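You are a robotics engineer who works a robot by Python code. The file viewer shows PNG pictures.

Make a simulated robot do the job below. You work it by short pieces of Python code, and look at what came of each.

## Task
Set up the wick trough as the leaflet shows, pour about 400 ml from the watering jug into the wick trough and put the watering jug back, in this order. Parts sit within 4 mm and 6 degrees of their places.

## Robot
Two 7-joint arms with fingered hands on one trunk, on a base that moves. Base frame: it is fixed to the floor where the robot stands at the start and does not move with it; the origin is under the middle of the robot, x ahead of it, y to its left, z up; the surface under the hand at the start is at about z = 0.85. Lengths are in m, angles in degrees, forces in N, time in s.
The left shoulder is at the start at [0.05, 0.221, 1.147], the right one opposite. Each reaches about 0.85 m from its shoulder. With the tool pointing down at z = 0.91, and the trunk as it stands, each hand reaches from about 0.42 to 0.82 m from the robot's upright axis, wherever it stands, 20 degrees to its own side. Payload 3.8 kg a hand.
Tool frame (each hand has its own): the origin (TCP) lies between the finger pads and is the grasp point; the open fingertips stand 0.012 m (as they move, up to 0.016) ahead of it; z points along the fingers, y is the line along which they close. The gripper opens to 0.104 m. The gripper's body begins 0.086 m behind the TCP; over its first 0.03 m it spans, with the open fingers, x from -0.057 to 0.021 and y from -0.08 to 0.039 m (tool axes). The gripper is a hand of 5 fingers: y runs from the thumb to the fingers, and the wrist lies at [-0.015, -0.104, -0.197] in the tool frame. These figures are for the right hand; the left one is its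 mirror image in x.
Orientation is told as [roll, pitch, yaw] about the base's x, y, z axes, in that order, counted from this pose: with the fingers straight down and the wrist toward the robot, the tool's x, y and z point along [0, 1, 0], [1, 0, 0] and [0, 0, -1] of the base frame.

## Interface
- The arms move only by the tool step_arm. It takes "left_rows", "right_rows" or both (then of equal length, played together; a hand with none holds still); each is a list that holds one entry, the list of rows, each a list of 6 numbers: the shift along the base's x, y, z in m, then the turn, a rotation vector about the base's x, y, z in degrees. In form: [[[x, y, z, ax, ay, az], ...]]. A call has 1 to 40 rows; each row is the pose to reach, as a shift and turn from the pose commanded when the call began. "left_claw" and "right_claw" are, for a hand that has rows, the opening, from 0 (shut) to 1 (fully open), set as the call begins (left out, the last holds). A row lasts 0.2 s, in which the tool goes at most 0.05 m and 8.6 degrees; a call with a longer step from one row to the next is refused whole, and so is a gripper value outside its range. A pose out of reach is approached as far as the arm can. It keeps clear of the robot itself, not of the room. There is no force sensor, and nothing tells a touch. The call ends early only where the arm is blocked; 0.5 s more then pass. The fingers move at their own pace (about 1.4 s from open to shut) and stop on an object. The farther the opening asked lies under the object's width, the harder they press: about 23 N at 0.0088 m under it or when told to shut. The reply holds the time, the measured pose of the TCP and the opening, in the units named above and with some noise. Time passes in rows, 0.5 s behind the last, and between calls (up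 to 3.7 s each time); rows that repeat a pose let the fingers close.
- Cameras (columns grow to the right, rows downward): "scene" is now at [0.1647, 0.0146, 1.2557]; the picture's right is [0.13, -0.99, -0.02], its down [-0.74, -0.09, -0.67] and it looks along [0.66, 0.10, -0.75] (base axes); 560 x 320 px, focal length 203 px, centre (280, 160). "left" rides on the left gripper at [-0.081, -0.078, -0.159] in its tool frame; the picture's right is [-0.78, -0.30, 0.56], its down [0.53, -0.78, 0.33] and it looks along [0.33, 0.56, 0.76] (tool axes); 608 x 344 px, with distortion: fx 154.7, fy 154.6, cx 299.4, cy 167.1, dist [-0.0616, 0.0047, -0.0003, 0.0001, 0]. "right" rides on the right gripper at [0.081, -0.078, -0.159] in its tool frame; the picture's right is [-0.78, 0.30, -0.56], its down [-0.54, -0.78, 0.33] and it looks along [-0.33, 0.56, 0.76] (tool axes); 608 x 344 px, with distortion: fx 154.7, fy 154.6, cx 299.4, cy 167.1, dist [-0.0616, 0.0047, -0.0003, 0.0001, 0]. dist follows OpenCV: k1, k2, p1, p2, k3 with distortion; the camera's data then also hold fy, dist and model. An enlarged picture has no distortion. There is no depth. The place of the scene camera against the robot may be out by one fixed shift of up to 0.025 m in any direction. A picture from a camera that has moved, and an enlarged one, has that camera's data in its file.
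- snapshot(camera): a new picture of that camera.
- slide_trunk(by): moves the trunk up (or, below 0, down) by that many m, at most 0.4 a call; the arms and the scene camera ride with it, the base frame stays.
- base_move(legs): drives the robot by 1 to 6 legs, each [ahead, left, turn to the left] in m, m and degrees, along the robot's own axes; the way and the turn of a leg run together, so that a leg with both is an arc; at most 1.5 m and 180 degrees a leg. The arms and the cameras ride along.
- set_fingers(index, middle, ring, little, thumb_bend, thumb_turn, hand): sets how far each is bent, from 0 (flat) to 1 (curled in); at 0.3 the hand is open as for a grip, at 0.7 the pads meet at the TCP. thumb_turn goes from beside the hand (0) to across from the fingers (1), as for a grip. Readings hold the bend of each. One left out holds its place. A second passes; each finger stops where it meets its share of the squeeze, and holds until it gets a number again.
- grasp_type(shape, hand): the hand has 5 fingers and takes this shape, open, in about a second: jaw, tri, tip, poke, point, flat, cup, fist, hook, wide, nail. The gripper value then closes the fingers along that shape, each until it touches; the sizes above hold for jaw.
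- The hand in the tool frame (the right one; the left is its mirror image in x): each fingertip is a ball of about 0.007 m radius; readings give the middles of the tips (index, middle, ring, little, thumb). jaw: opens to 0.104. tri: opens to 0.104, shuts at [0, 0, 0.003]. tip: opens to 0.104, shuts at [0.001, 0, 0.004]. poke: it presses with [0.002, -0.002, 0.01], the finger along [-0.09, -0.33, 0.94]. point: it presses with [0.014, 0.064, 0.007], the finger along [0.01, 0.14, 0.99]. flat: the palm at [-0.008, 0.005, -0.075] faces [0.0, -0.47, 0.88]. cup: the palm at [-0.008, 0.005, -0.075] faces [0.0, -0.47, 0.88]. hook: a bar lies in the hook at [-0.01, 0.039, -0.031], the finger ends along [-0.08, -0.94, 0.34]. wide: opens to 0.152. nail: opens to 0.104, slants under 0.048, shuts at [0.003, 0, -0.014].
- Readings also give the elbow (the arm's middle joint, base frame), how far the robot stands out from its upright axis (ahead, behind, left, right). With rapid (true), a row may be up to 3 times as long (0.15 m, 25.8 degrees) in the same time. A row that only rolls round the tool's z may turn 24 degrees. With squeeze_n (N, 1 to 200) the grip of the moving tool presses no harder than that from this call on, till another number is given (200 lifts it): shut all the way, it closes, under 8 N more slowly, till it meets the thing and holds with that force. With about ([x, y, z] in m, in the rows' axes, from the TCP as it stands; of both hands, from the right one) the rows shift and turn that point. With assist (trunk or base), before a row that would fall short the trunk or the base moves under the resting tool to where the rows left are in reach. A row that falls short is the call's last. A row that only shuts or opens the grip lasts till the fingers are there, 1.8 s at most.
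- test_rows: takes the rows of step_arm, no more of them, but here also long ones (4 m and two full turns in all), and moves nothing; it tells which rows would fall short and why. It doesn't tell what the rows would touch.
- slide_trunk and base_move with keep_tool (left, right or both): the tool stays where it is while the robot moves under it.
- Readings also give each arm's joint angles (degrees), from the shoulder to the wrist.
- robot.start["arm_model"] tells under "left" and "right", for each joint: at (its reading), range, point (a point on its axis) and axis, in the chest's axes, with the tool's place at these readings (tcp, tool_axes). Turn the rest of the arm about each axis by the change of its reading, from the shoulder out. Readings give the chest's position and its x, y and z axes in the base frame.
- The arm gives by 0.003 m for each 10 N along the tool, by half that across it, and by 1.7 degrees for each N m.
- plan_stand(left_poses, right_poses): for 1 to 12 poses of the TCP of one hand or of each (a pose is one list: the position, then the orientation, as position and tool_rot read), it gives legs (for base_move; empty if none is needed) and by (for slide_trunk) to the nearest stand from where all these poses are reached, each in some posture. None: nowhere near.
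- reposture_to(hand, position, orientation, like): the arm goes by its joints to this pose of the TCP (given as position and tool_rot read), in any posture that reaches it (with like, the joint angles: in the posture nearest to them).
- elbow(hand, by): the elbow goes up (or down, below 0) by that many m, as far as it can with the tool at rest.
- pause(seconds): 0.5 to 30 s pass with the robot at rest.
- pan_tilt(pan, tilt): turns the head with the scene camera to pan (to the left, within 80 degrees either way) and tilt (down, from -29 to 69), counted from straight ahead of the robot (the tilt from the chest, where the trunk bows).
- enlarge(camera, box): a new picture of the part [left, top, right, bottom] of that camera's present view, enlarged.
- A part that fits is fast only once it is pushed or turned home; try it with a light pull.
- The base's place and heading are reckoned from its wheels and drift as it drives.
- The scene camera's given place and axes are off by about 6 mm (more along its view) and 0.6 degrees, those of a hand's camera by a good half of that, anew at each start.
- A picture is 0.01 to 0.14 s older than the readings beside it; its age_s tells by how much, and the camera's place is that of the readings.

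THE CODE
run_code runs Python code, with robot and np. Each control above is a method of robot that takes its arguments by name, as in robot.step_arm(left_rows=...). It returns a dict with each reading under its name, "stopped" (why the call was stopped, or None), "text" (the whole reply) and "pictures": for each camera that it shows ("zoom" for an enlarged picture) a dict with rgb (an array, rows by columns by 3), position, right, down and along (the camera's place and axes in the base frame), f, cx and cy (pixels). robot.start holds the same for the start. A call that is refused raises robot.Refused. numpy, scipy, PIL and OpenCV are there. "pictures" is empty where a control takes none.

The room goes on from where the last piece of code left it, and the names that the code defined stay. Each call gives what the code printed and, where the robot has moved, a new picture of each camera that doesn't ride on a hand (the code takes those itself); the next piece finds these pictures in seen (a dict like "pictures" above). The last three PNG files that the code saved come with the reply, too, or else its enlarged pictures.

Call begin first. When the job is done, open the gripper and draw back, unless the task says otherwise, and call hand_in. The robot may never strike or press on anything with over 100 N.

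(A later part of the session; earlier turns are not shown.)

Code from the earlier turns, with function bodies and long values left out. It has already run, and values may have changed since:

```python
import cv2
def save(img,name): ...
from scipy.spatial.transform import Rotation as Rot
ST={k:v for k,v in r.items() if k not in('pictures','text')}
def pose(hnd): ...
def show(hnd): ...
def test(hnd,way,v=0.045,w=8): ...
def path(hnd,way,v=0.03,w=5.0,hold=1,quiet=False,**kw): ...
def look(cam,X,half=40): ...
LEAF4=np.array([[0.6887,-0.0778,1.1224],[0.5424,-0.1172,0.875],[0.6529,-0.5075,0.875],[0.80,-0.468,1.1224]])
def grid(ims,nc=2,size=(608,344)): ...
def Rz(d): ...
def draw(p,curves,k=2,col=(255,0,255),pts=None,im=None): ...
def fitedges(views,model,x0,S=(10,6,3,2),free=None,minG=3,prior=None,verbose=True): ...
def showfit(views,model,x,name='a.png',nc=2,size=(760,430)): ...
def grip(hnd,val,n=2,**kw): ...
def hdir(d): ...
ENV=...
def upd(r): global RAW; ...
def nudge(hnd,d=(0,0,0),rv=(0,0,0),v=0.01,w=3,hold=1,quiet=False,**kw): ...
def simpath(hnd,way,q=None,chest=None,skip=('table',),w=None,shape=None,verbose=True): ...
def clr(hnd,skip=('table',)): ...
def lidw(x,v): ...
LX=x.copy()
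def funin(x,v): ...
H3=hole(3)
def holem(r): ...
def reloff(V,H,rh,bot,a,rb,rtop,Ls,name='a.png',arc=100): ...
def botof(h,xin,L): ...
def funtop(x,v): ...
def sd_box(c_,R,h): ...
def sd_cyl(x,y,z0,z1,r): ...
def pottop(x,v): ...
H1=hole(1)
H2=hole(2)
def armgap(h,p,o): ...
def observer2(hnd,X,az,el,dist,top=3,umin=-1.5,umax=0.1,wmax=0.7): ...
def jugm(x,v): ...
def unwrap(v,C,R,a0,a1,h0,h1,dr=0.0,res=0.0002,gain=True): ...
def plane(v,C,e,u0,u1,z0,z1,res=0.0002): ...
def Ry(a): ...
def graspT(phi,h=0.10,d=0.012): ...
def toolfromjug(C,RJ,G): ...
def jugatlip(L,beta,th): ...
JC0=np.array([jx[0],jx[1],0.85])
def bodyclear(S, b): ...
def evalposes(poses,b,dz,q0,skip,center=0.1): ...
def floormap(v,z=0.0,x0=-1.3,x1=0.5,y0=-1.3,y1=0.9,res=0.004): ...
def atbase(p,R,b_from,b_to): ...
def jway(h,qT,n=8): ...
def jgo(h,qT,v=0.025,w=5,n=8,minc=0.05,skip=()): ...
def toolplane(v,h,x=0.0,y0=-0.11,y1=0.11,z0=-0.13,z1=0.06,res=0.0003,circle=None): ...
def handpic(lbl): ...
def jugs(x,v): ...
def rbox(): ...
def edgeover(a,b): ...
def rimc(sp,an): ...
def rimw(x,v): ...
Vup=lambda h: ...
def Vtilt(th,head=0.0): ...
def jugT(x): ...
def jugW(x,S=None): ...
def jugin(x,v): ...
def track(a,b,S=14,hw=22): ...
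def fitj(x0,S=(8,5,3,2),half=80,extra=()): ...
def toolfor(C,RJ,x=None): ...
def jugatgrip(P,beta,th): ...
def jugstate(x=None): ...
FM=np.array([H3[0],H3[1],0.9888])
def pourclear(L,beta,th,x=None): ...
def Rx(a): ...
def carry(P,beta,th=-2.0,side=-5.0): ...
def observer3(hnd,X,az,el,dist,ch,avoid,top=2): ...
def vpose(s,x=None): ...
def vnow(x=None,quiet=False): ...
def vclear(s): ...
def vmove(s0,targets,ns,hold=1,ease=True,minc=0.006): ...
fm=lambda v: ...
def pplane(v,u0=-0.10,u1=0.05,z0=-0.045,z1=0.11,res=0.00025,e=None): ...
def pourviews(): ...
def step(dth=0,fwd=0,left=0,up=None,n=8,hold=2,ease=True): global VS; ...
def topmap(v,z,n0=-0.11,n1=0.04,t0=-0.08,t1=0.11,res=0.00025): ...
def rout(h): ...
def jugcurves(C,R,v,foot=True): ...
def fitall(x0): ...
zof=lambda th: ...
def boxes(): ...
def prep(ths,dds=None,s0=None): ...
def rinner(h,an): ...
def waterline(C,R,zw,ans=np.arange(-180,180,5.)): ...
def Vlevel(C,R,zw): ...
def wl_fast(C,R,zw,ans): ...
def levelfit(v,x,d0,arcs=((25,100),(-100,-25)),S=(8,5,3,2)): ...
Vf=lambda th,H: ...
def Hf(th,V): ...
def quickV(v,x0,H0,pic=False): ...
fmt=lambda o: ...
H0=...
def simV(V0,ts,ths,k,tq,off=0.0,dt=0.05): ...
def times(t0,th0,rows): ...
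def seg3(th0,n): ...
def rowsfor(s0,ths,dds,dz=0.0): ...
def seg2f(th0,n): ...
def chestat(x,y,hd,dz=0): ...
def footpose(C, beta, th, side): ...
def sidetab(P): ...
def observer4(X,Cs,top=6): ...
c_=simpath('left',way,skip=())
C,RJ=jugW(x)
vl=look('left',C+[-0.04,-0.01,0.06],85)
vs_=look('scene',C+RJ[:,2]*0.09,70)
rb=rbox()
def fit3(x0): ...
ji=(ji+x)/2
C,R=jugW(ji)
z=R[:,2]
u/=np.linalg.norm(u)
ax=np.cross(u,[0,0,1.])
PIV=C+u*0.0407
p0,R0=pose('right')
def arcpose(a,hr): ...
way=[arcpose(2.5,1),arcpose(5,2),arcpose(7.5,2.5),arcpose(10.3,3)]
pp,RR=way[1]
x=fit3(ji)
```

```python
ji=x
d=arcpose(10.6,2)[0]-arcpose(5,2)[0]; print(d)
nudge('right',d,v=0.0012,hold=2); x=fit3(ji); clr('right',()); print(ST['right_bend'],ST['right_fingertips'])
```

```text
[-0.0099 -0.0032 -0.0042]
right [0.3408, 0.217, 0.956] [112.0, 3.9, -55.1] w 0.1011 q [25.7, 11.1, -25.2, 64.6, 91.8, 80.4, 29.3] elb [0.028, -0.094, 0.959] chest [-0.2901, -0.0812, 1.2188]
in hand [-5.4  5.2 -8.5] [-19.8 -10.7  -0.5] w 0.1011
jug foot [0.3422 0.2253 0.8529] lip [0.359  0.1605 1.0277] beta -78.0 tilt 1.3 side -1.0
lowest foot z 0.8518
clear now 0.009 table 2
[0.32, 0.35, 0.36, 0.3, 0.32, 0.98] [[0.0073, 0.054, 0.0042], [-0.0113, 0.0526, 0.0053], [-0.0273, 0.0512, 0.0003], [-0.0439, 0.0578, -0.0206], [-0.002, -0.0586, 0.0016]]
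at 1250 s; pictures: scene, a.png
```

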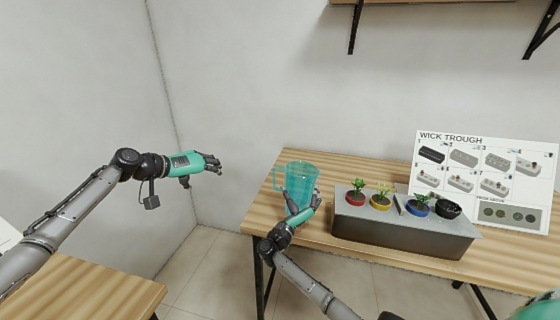

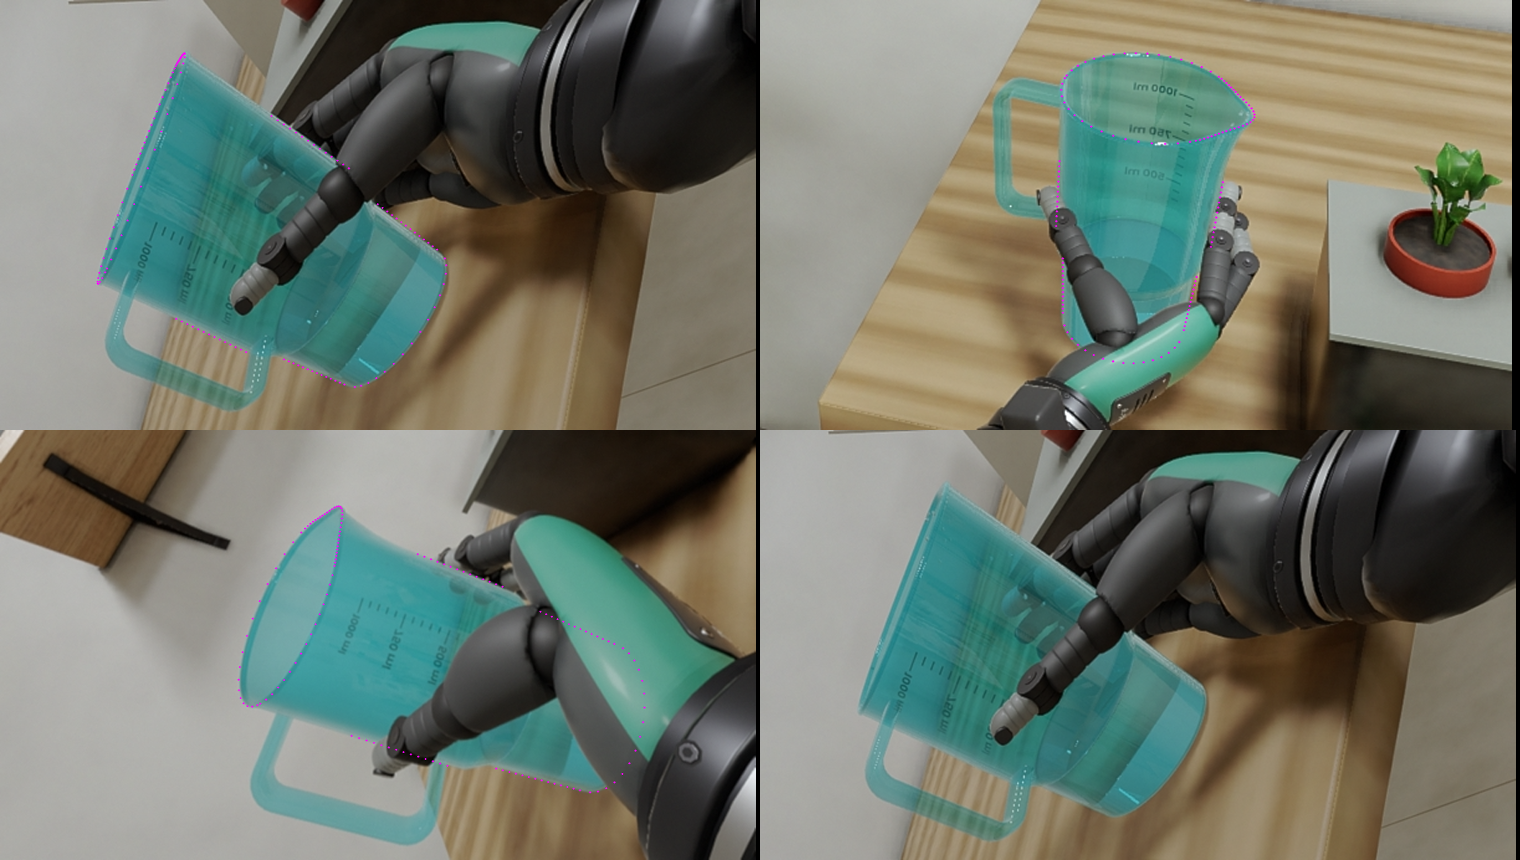

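```python
ji=x
grip('right',0.70,4); grip('right',0.77,4); grip('right',0.83,4)
x=fit3(ji); clr('right',()); show('right')
```

```text
right w 0.0965 bend [0.32, 0.33, 0.34, 0.32, 0.36, 0.97] tips [[0.0072, 0.0573, 0.0027], [-0.011, 0.0547, 0.0058], [-0.027, 0.0539, -0.0001], [-0.0426, 0.0577, -0.019], [-0.0019, -0.0595, 0.0015]]
right w 0.1185 bend [0.28, 0.26, 0.26, 0.24, 0.1, 0.97] tips [[0.0064, 0.0653, -0.0008], [-0.011, 0.0668, -0.0001], [-0.0261, 0.0659, -0.0037], [-0.0428, 0.0629, -0.0234], [-0.001, -0.0662, -0.0017]]
right w 0.1244 bend [0.24, 0.24, 0.23, 0.17, 0.0, 1.0] tips [[0.0059, 0.0692, -0.0044], [-0.011, 0.0701, -0.002], [-0.0276, 0.0702, -0.0069], [-0.0433, 0.0674, -0.0274], [0.0001, -0.0709, -0.0035]]
in hand [-6.4  3.9 -7.1] [-18.5 -12.4   0.9] w 0.1244
jug foot [0.3417 0.2244 0.8522] lip [0.356  0.1631 1.0284] beta -77.2 tilt -0.0 side -0.1
lowest foot z 0.8521
clear now 0.009 table 2
right [0.3403, 0.2176, 0.9541] [111.7, 4.7, -55.2] w 0.1244 q [25.6, 10.8, -25.0, 64.8, 92.3, 80.4, 29.2] elb [0.023, -0.089, 0.958] chest [-0.29, -0.081, 1.2188]
at 1254 s; pictures: scene, a.png
```

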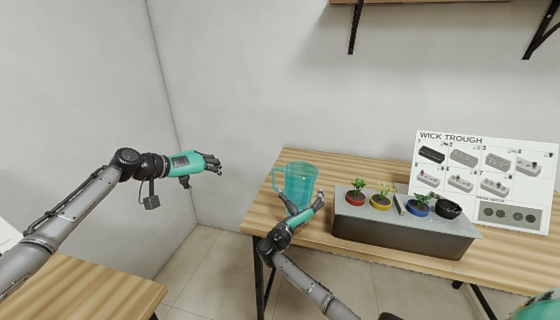

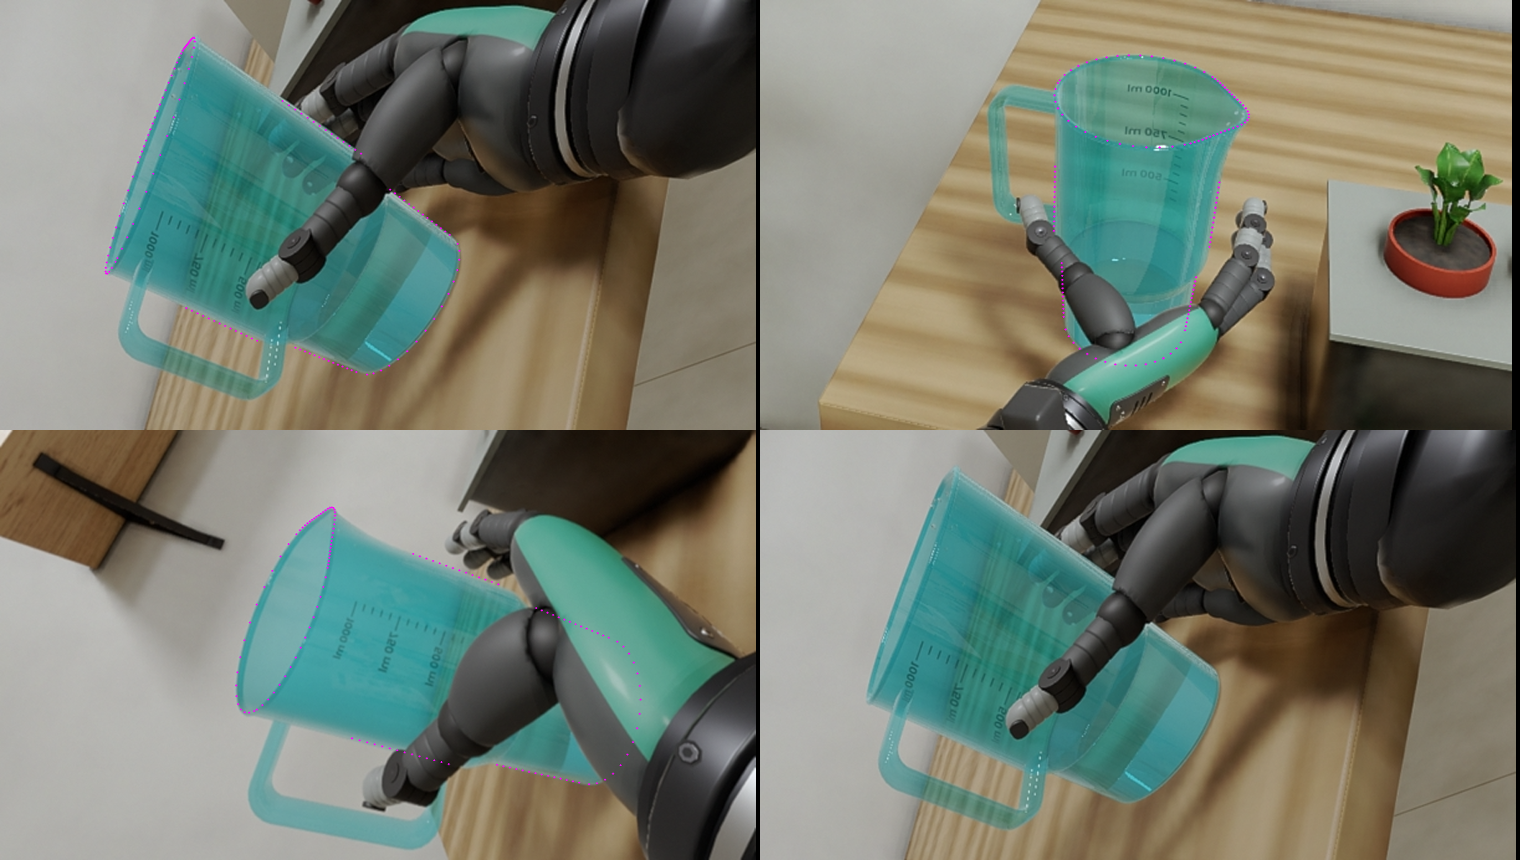

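```python
p,R=pose('right'); Cfin,Rfin=jugW(x)
way=[(p-hdir(22)*0.04+[0,0,0.006],R),(p-hdir(21)*0.12+[0,0,0.015],R)]
ENV['jug']=lambda P:np.linalg.norm(np.maximum(np.c_[np.linalg.norm(P[:,:2]-Cfin[:2],axis=1)-np.interp(P[:,2],[0.85,0.905,0.92,1.03],[0.042,0.044,0.048,0.054]),P[:,2]-1.03],0),axis=1)
print(test('right',way)['text'][:25]); c_=simpath('right',way,w=0.125,shape='jaw',skip=('jug',)); simpath('right',way,w=0.125,shape='jaw',skip=tuple(k for k in ENV if k!='jug'))
if c_>0.006: path('right',way,v=0.008,w=2)
vl=look('left',Cfin+[0,0,0.08],85); vs_=look('scene',Cfin+[0,0,0.08],60); vr=look('right',Cfin+[0,0,0.08],110)
save(grid([draw(v,jugcurves(JC0,Rz(-79.5),v)) for v in (vl,vs_,vr)],2,(760,430)),'a.png')
```

```text
every row is in reach
rig
[0.303 0.203 0.96 ] [112.   5. -55.] err 0.0001 q [ 19.  11. -26.  75.  91.  83.  25.] elb [ 0.01 -0.12  0.94] clear 0.014 table 2
[0.228 0.175 0.969] [112.   5. -55.] err 0.0000 q [  9.  11. -29.  90.  88.  89.  19.] elb [-0.02 -0.16  0.93] clear 0.022 table 4
[0.303 0.203 0.96 ] [112.   5. -55.] err 0.0001 q [ 19.  11. -26.  75.  91.  83.  25.] elb [ 0.01 -0.12  0.94] clear 0.009 jug 6
[0.228 0.175 0.969] [112.   5. -55.] err 0.0000 q [  9.  11. -29.  90.  88.  89.  19.] elb [-0.02 -0.16  0.93] clear 0.015 jug 22
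right [0.2269, 0.1743, 0.9679] [111.5, 4.7, -55.2] w 0.1244 q [8.5, 10.9, -29.3, 89.9, 87.4, 89.3, 19.1] elb [-0.026, -0.161, 0.93] chest [-0.2901, -0.081, 1.2188]
at 1258 s; pictures: scene, a.png
```

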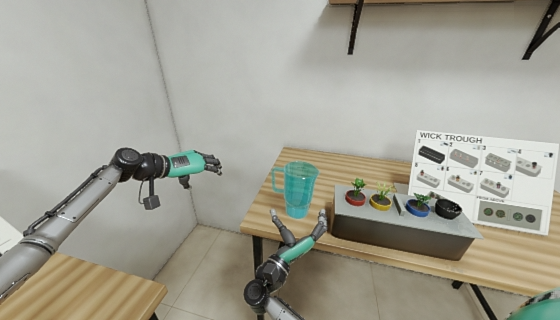

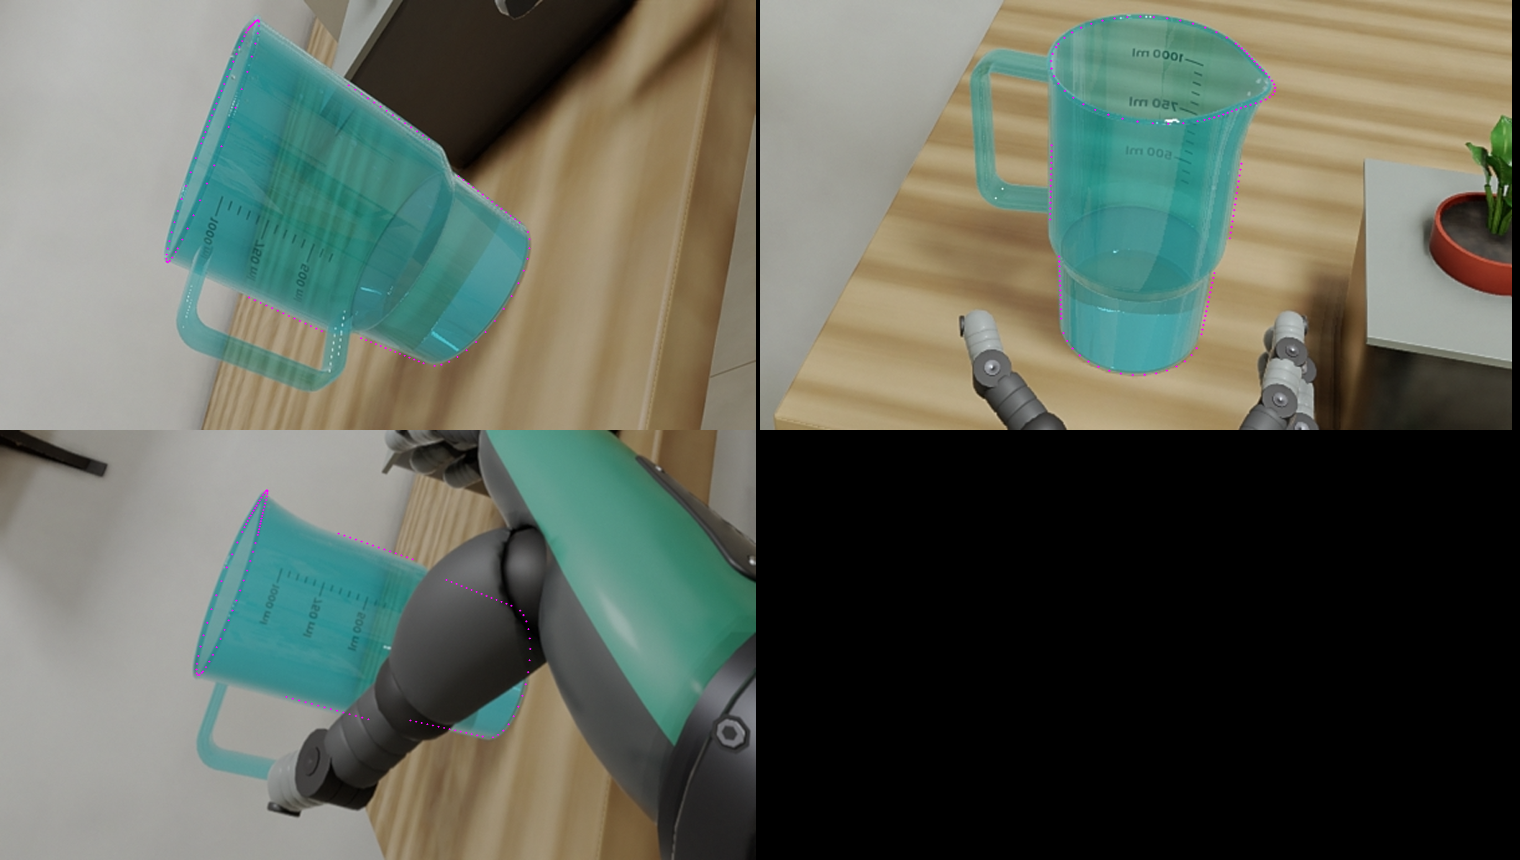

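```python
p,R=pose('right')
way=[(p-hdir(21)*0.05+[0,0,0.04],R),([0.13,0.10,1.10],[100,0,-50])]
print(test('right',way)['text'][:25]); c_=simpath('right',way,w=0.125,shape='jaw',skip=()); print(armgap('right',*way[-1]))
if c_>0.03: path('right',way,v=0.02,w=4)
vl=look('left',Cfin+[0,0,0.06],45); vs_=look('scene',Cfin+[0,0,0.055],30)
save(grid([vl['rgb'],vs_['rgb']],1,(1216,690)),'a.png')
```

```text
every row is in reach
rig
[0.18  0.156 1.008] [112.   5. -55.] err 0.0001 q [  3.  11. -32. 103.  84.  92.  10.] elb [-0.04 -0.18  0.93] clear 0.030 lid 19
[0.13 0.1  1.1 ] [100.   0. -50.] err 0.0001 q [-10.  16. -35. 137.  87.  89. -20.] elb [-0.06 -0.25  0.93] clear 0.062 lid 22
0.21072353378514774
at 1258 s; pictures: scene, a.png
```

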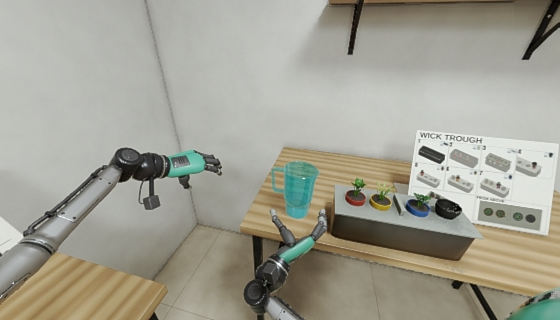

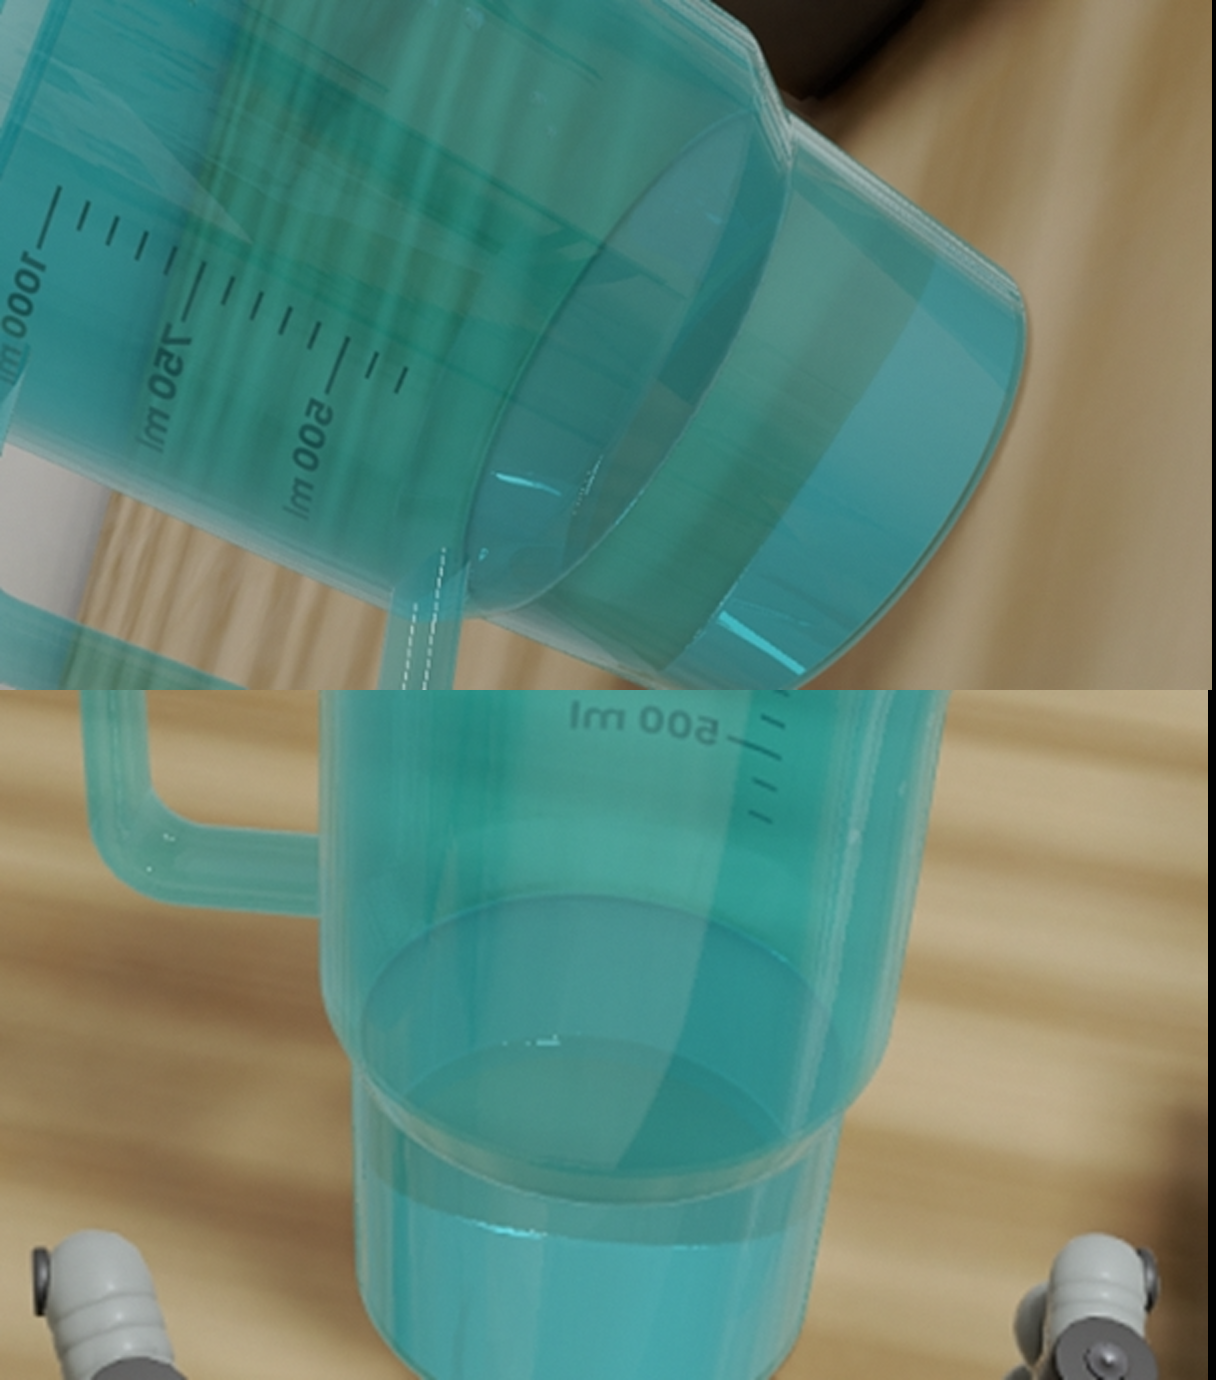

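```python
way=[(p-hdir(15)*0.05+[0,0,0.04],R),([0.13,0.13,1.10],[100,0,-50])]
print(test('right',way)['text'][:25]); c_=simpath('right',way,w=0.125,shape='jaw',skip=()); print(armgap('right',*way[-1]))
if c_>0.025: path('right',way,v=0.02,w=4)
vlw=look('left',Cfin+[0,0,0.08],75); vsw=look('scene',Cfin+[0,0,0.08],55)
vl=look('left',Cfin+[0,0,0.06],45); vs_=look('scene',Cfin+[0,0,0.055],30)
def jw(x,v): return jugcurves(np.array(x[:3]),Rz(x[3]),v)
res={}
for nm,vw,vz in(('left',vlw,vl),('scene',vsw,vs_)):
    xx=fitedges([vw],jw,np.r_[Cfin,-79.],S=(6,4,2),minG=2,verbose=False); res[nm]=xx
    def wl(h,v):
        a=np.radians(np.arange(0,360,4)); r=rout(h[0])-h[1]; return [np.c_[xx[0]+r*np.cos(a),xx[1]+r*np.sin(a),np.full(len(a),xx[2]+h[0])]]
    hh=fitedges([vz],wl,np.array([0.052,0.002]),S=(8,5,3,2),minG=1,verbose=False)
    print(nm,xx.round(4),'h',hh.round(4),'V',Vup(hh[0])); res[nm+'im']=draw(vz,wl(hh,vz)+jw(xx,vz))
save(grid([res['leftim'],res['sceneim']],1,(1216,690)),'a.png')
```

```text
every row is in reach
rig
[0.179 0.161 1.008] [112.   5. -55.] err 0.0001 q [  4.  10. -32. 102.  84.  92.  10.] elb [-0.04 -0.18  0.93] clear 0.030 lid 19
[0.13 0.13 1.1 ] [100.   0. -50.] err 0.0001 q [ -4.  12. -36. 132.  87.  88. -21.] elb [-0.06 -0.22  0.93] clear 0.066 lid 22
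0.18861446507698387
right [0.1314, 0.1306, 1.1014] [100.5, 0.0, -50.0] w 0.1244 q [-3.8, 12.7, -36.3, 131.5, 87.3, 88.7, -21.2] elb [-0.054, -0.218, 0.929] chest [-0.2899, -0.0809, 1.2183]
left [  0.3426   0.2233   0.852  -77.3355] h [0.0538 0.003 ] V 276.1
scene [  0.3432   0.2246   0.8516 -79.0409] h [0.0534 0.0025] V 273.22
at 1261 s; pictures: scene, a.png
```

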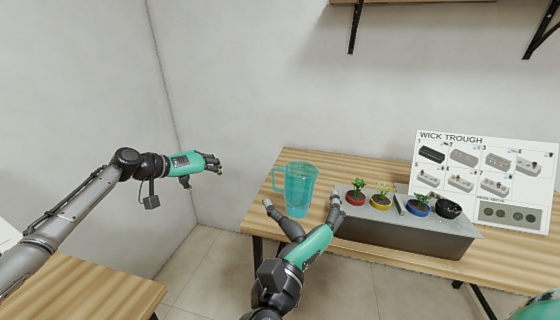

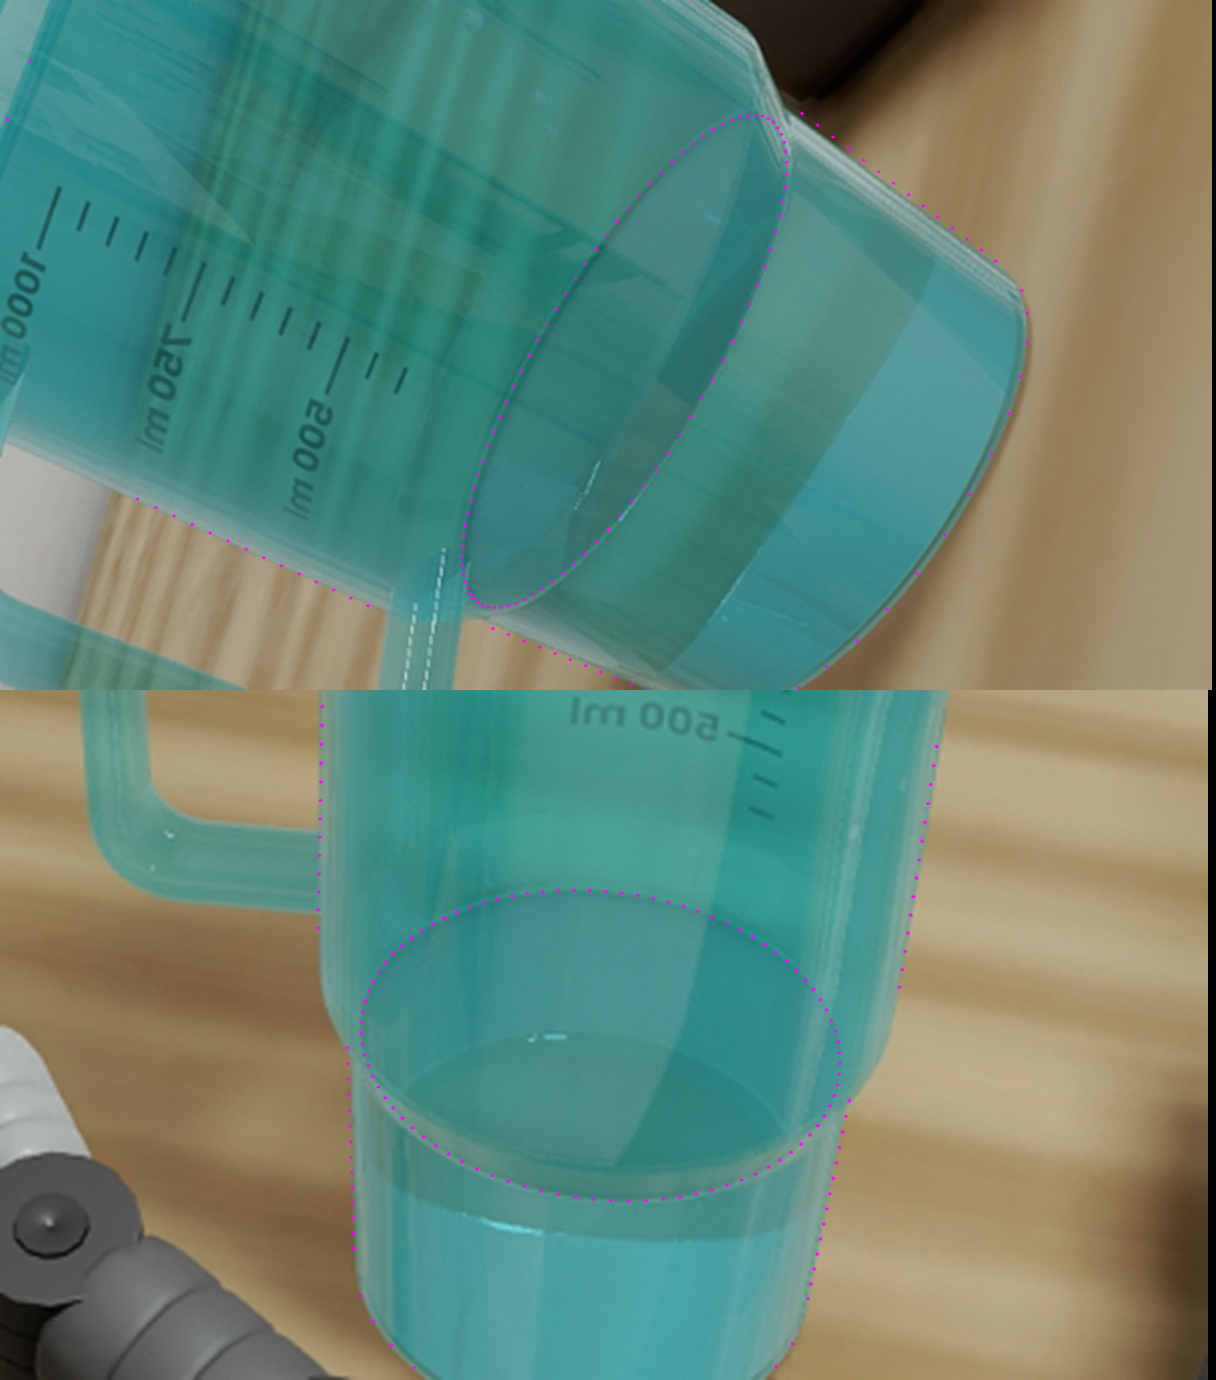

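```python
ims=[]
for nm,v in(('left',vl),('scene',vs_)):
    xx=res[nm]; ims.append(unwrap(v,np.array(xx[:3]),Rz(xx[3]),40,130,0.04,0.125,res=0.00012))
H=max(i.shape[0] for i in ims); save(np.hstack(ims),'a.png'); print([i.shape for i in ims])
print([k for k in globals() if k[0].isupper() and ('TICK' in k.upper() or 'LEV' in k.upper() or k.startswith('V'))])
for h in (0.05,0.052,0.054,0.056,0.06,0.067,0.07,0.075,0.08,0.09,0.1,0.11): print(h,Vup(h))
```

```text
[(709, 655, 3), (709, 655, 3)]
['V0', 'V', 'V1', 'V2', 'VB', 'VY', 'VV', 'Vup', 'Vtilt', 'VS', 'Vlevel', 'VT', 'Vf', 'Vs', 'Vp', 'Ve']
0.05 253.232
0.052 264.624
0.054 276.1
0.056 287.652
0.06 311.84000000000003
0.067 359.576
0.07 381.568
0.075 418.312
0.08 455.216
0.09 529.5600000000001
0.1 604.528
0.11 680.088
at 1261 s; pictures: a.png
```

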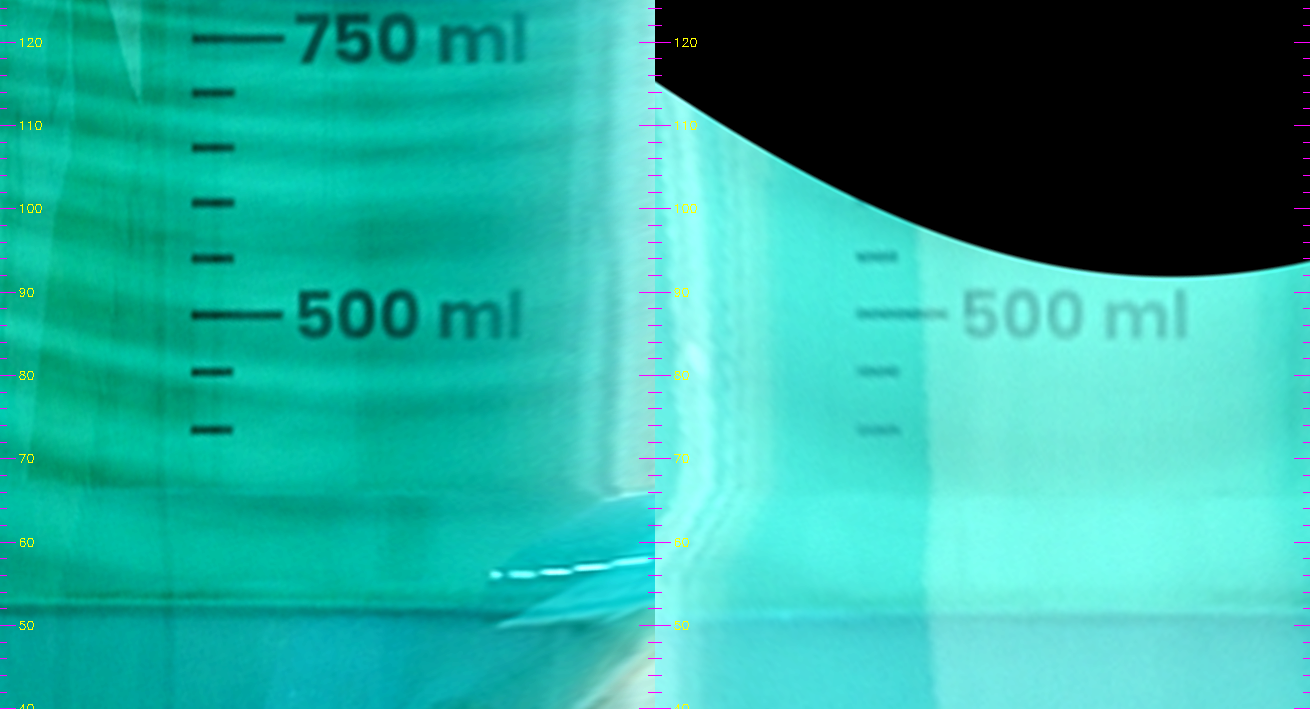

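```python
way=[([0.08,0.47,1.18],[20,-15,-25]),([-0.10,0.477,1.26],[0,-10,2.6])]
print(test('left',way)['text'][:25]); c_=simpath('left',way,skip=())
if c_>0.05: path('left',way,v=0.03,w=6)
way=[([0.10,0.22,1.10],[100,0,-35])]
print(test('right',way)['text'][:25]); c_=simpath('right',way,w=0.125,shape='jaw',skip=()); print(armgap('right',*way[-1]))
if c_>0.05: path('right',way,v=0.02,w=4)
upd(robot.pan_tilt(pan=-45,tilt=25))
print(H0,H1,H2,H3,LX)
v1=look('scene',[0.413,-0.0737,0.96],85); v2=look('scene',LEAF4[0]*0.25+LEAF4[1]*0.25+LEAF4[2]*0.25+LEAF4[3]*0.25,75)
save(grid([v1['rgb'],v2['rgb']],1,(1216,690)),'a.png')
```

```text
every row is in reach
lef
[0.08 0.47 1.18] [ 20. -15. -25.] err 0.0002 q [ 85.  18. -47.  62.  85. -69. -49.] elb [-0.34  0.35  1.19] clear 0.109 side 0
[-0.1    0.477  1.26 ] [ -0. -10.   3.] err 0.0002 q [ 89.  40. -41.  82.  89. -88. -13.] elb [-0.45  0.37  1.22] clear 0.181 side 11
left [-0.0997, 0.4768, 1.2558] [0.1, -10.6, 2.3] w 0.0844 q [88.2, 41.3, -41.8, 82.5, 90.1, -86.7, -13.5] elb [-0.457, 0.37, 1.213] chest [-0.2902, -0.081, 1.2189]
every row is in reach
rig
[0.1  0.22 1.1 ] [100.   0. -35.] err 0.0001 q [  4.  10. -40. 125.  95.  79. -21.] elb [-0.05 -0.18  0.92] clear 0.128 jug 22
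0.27037359305221126
right [0.0993, 0.2195, 1.0976] [99.9, -0.1, -35.2] w 0.1244 q [5.9, 12.3, -42.5, 124.7, 96.4, 82.5, -20.4] elb [-0.037, -0.177, 0.926] chest [-0.2901, -0.0809, 1.2184]
-0.007 [ 0.3977 -0.0238  0.9545] [ 0.4284 -0.1236  0.9545] [ 0.45   -0.1937  0.9545] [ 0.413  -0.0737  0.9548 -0.202   0.0677  0.1495]
at 1268 s; pictures: scene, a.png
```

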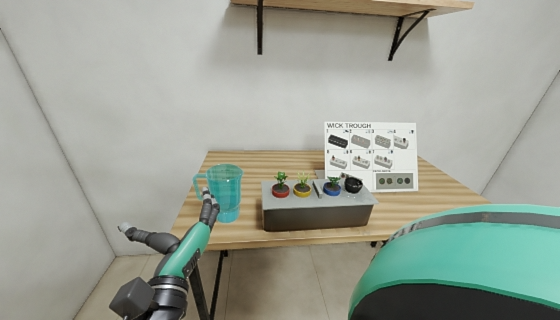

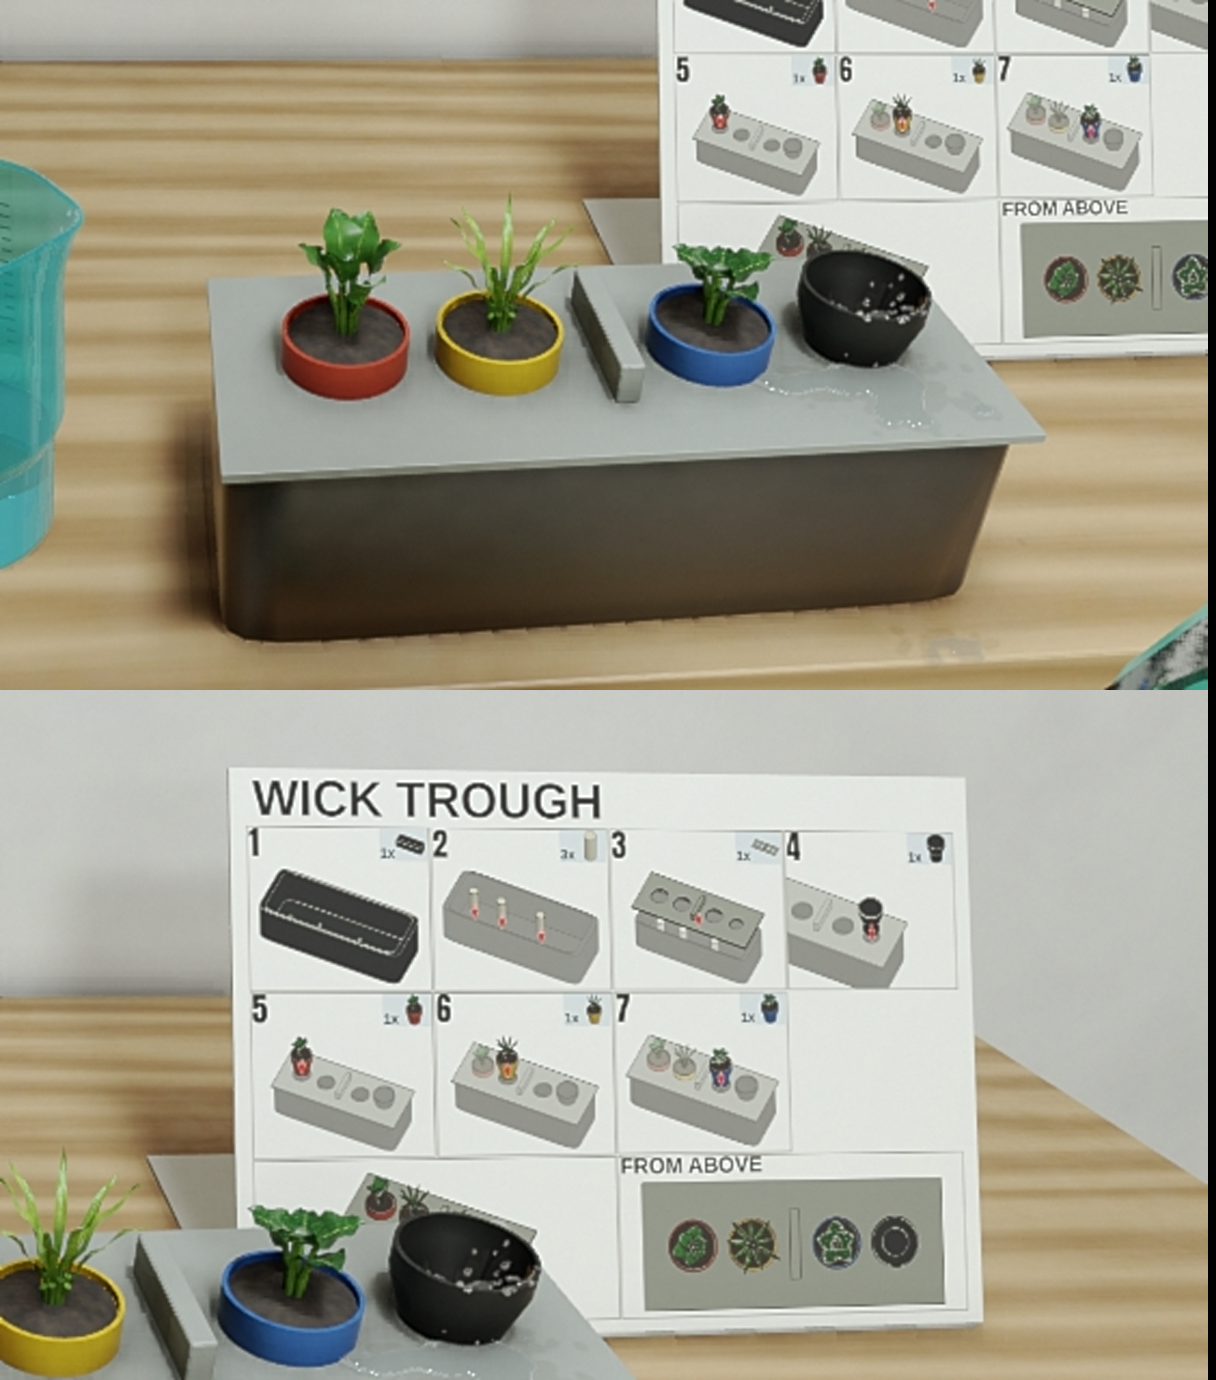

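```python
c0=np.array([0.413,-0.0737,0.9545]); Hred=c0+hdir(107)*0.1255
v=look('scene',[0.413,-0.0737,0.96],72)
xl=fitedges([v],lambda x,vv:lidw(np.r_[x[:2],LX[2:5],x[2]],vv),np.r_[LX[:2],LX[5]],S=(6,4,2),minG=2,verbose=False); off=np.r_[xl[:2]-LX[:2],0]; print('lid',xl,off)
cur=lidw(np.r_[xl[:2],LX[2:5],xl[2]],v)
for nm,Hh in(('red',Hred),('yel',H1),('blue',H2)):
    xx=fitedges([v],lambda x,vv:pottop(np.r_[x,0,0],vv),Hh+off+[0,0,0.018],S=(6,4,2),minG=2,verbose=False); print(nm,((xx-Hh-off)*1000).round(1)); cur+=pottop(np.r_[xx,0,0],v)
cur+=funtop(np.r_[FM+off,0,0,0.034],v)
save(draw(v,cur),'a.png'); clr('right',()); clr('left',())
```

```text
lid [ 0.4079 -0.0747 -0.0978] [-0.0051 -0.001   0.    ]
red [10.7  2.  14.6]
yel [ 7.1  1.6 16.1]
blue [12.7  1.1 11.7]
clear now 0.130 jug 22
clear now 0.212 side 36
at 1268 s; pictures: a.png
```

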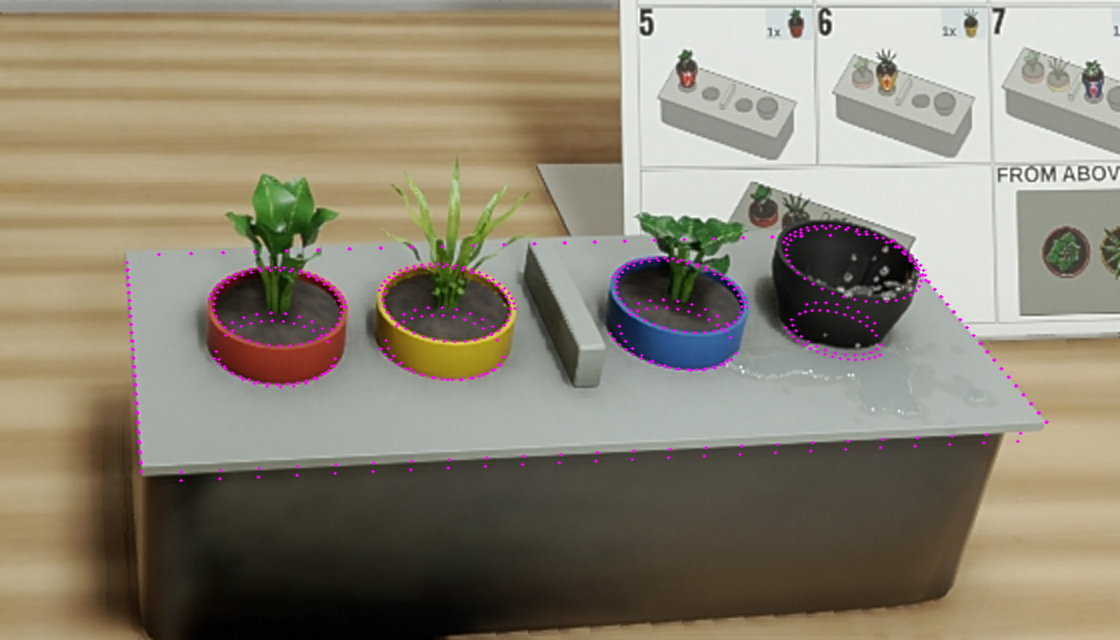

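```python
cur=lidw(LX,v)
for nm,Hh in(('red',Hred),('yel',H1),('blue',H2)):
    xx=fitedges([v],lambda x,vv:pottop(np.r_[x,Hh[2]+0.018,0,0],vv),Hh[:2],S=(6,4,2),minG=2,verbose=False); print(nm,((xx-Hh[:2])*1000).round(1)); cur+=pottop(np.r_[Hh+[0,0,0.018],0,0],v)
xx=fitedges([v],lambda x,vv:funtop(np.r_[x,FM[2],0,0,0.034],vv),FM[:2],S=(6,4,2),minG=2,verbose=False); print('funnel',((xx-FM[:2])*1000).round(1))
cur+=funtop(np.r_[FM,0,0,0.034],v); save(draw(v,cur),'a.png')
```

```text
red [1.3 0.3]
yel [-0.5  0.7]
blue [-1.1  1.5]
funnel [1.2 0.8]
at 1268 s; pictures: a.png
```

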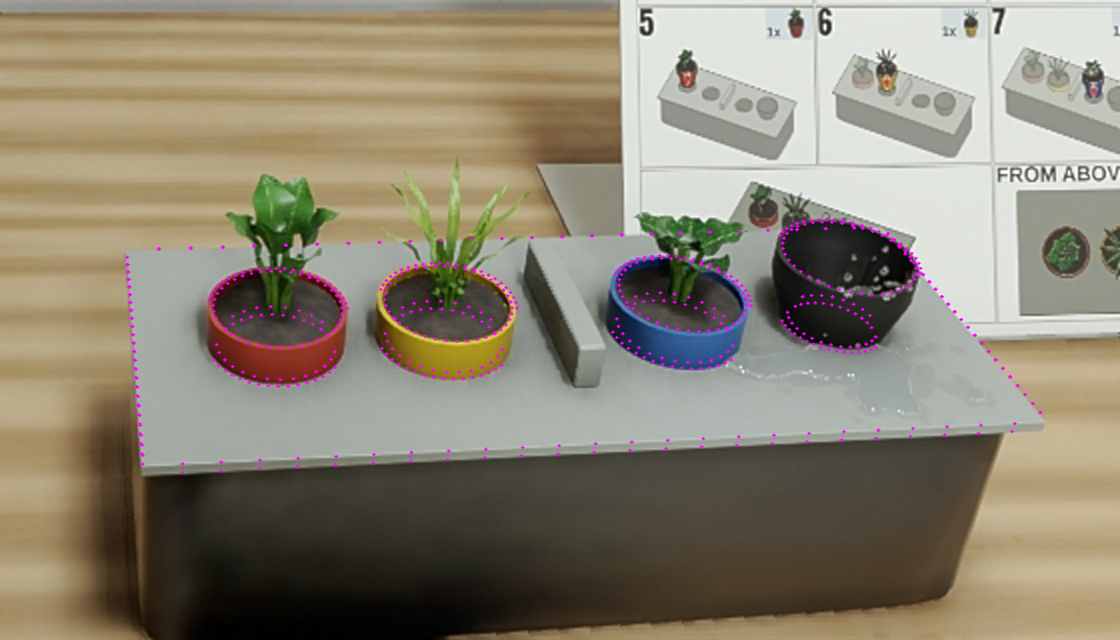

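Request:
hand_in()

```text
Handed in.
```

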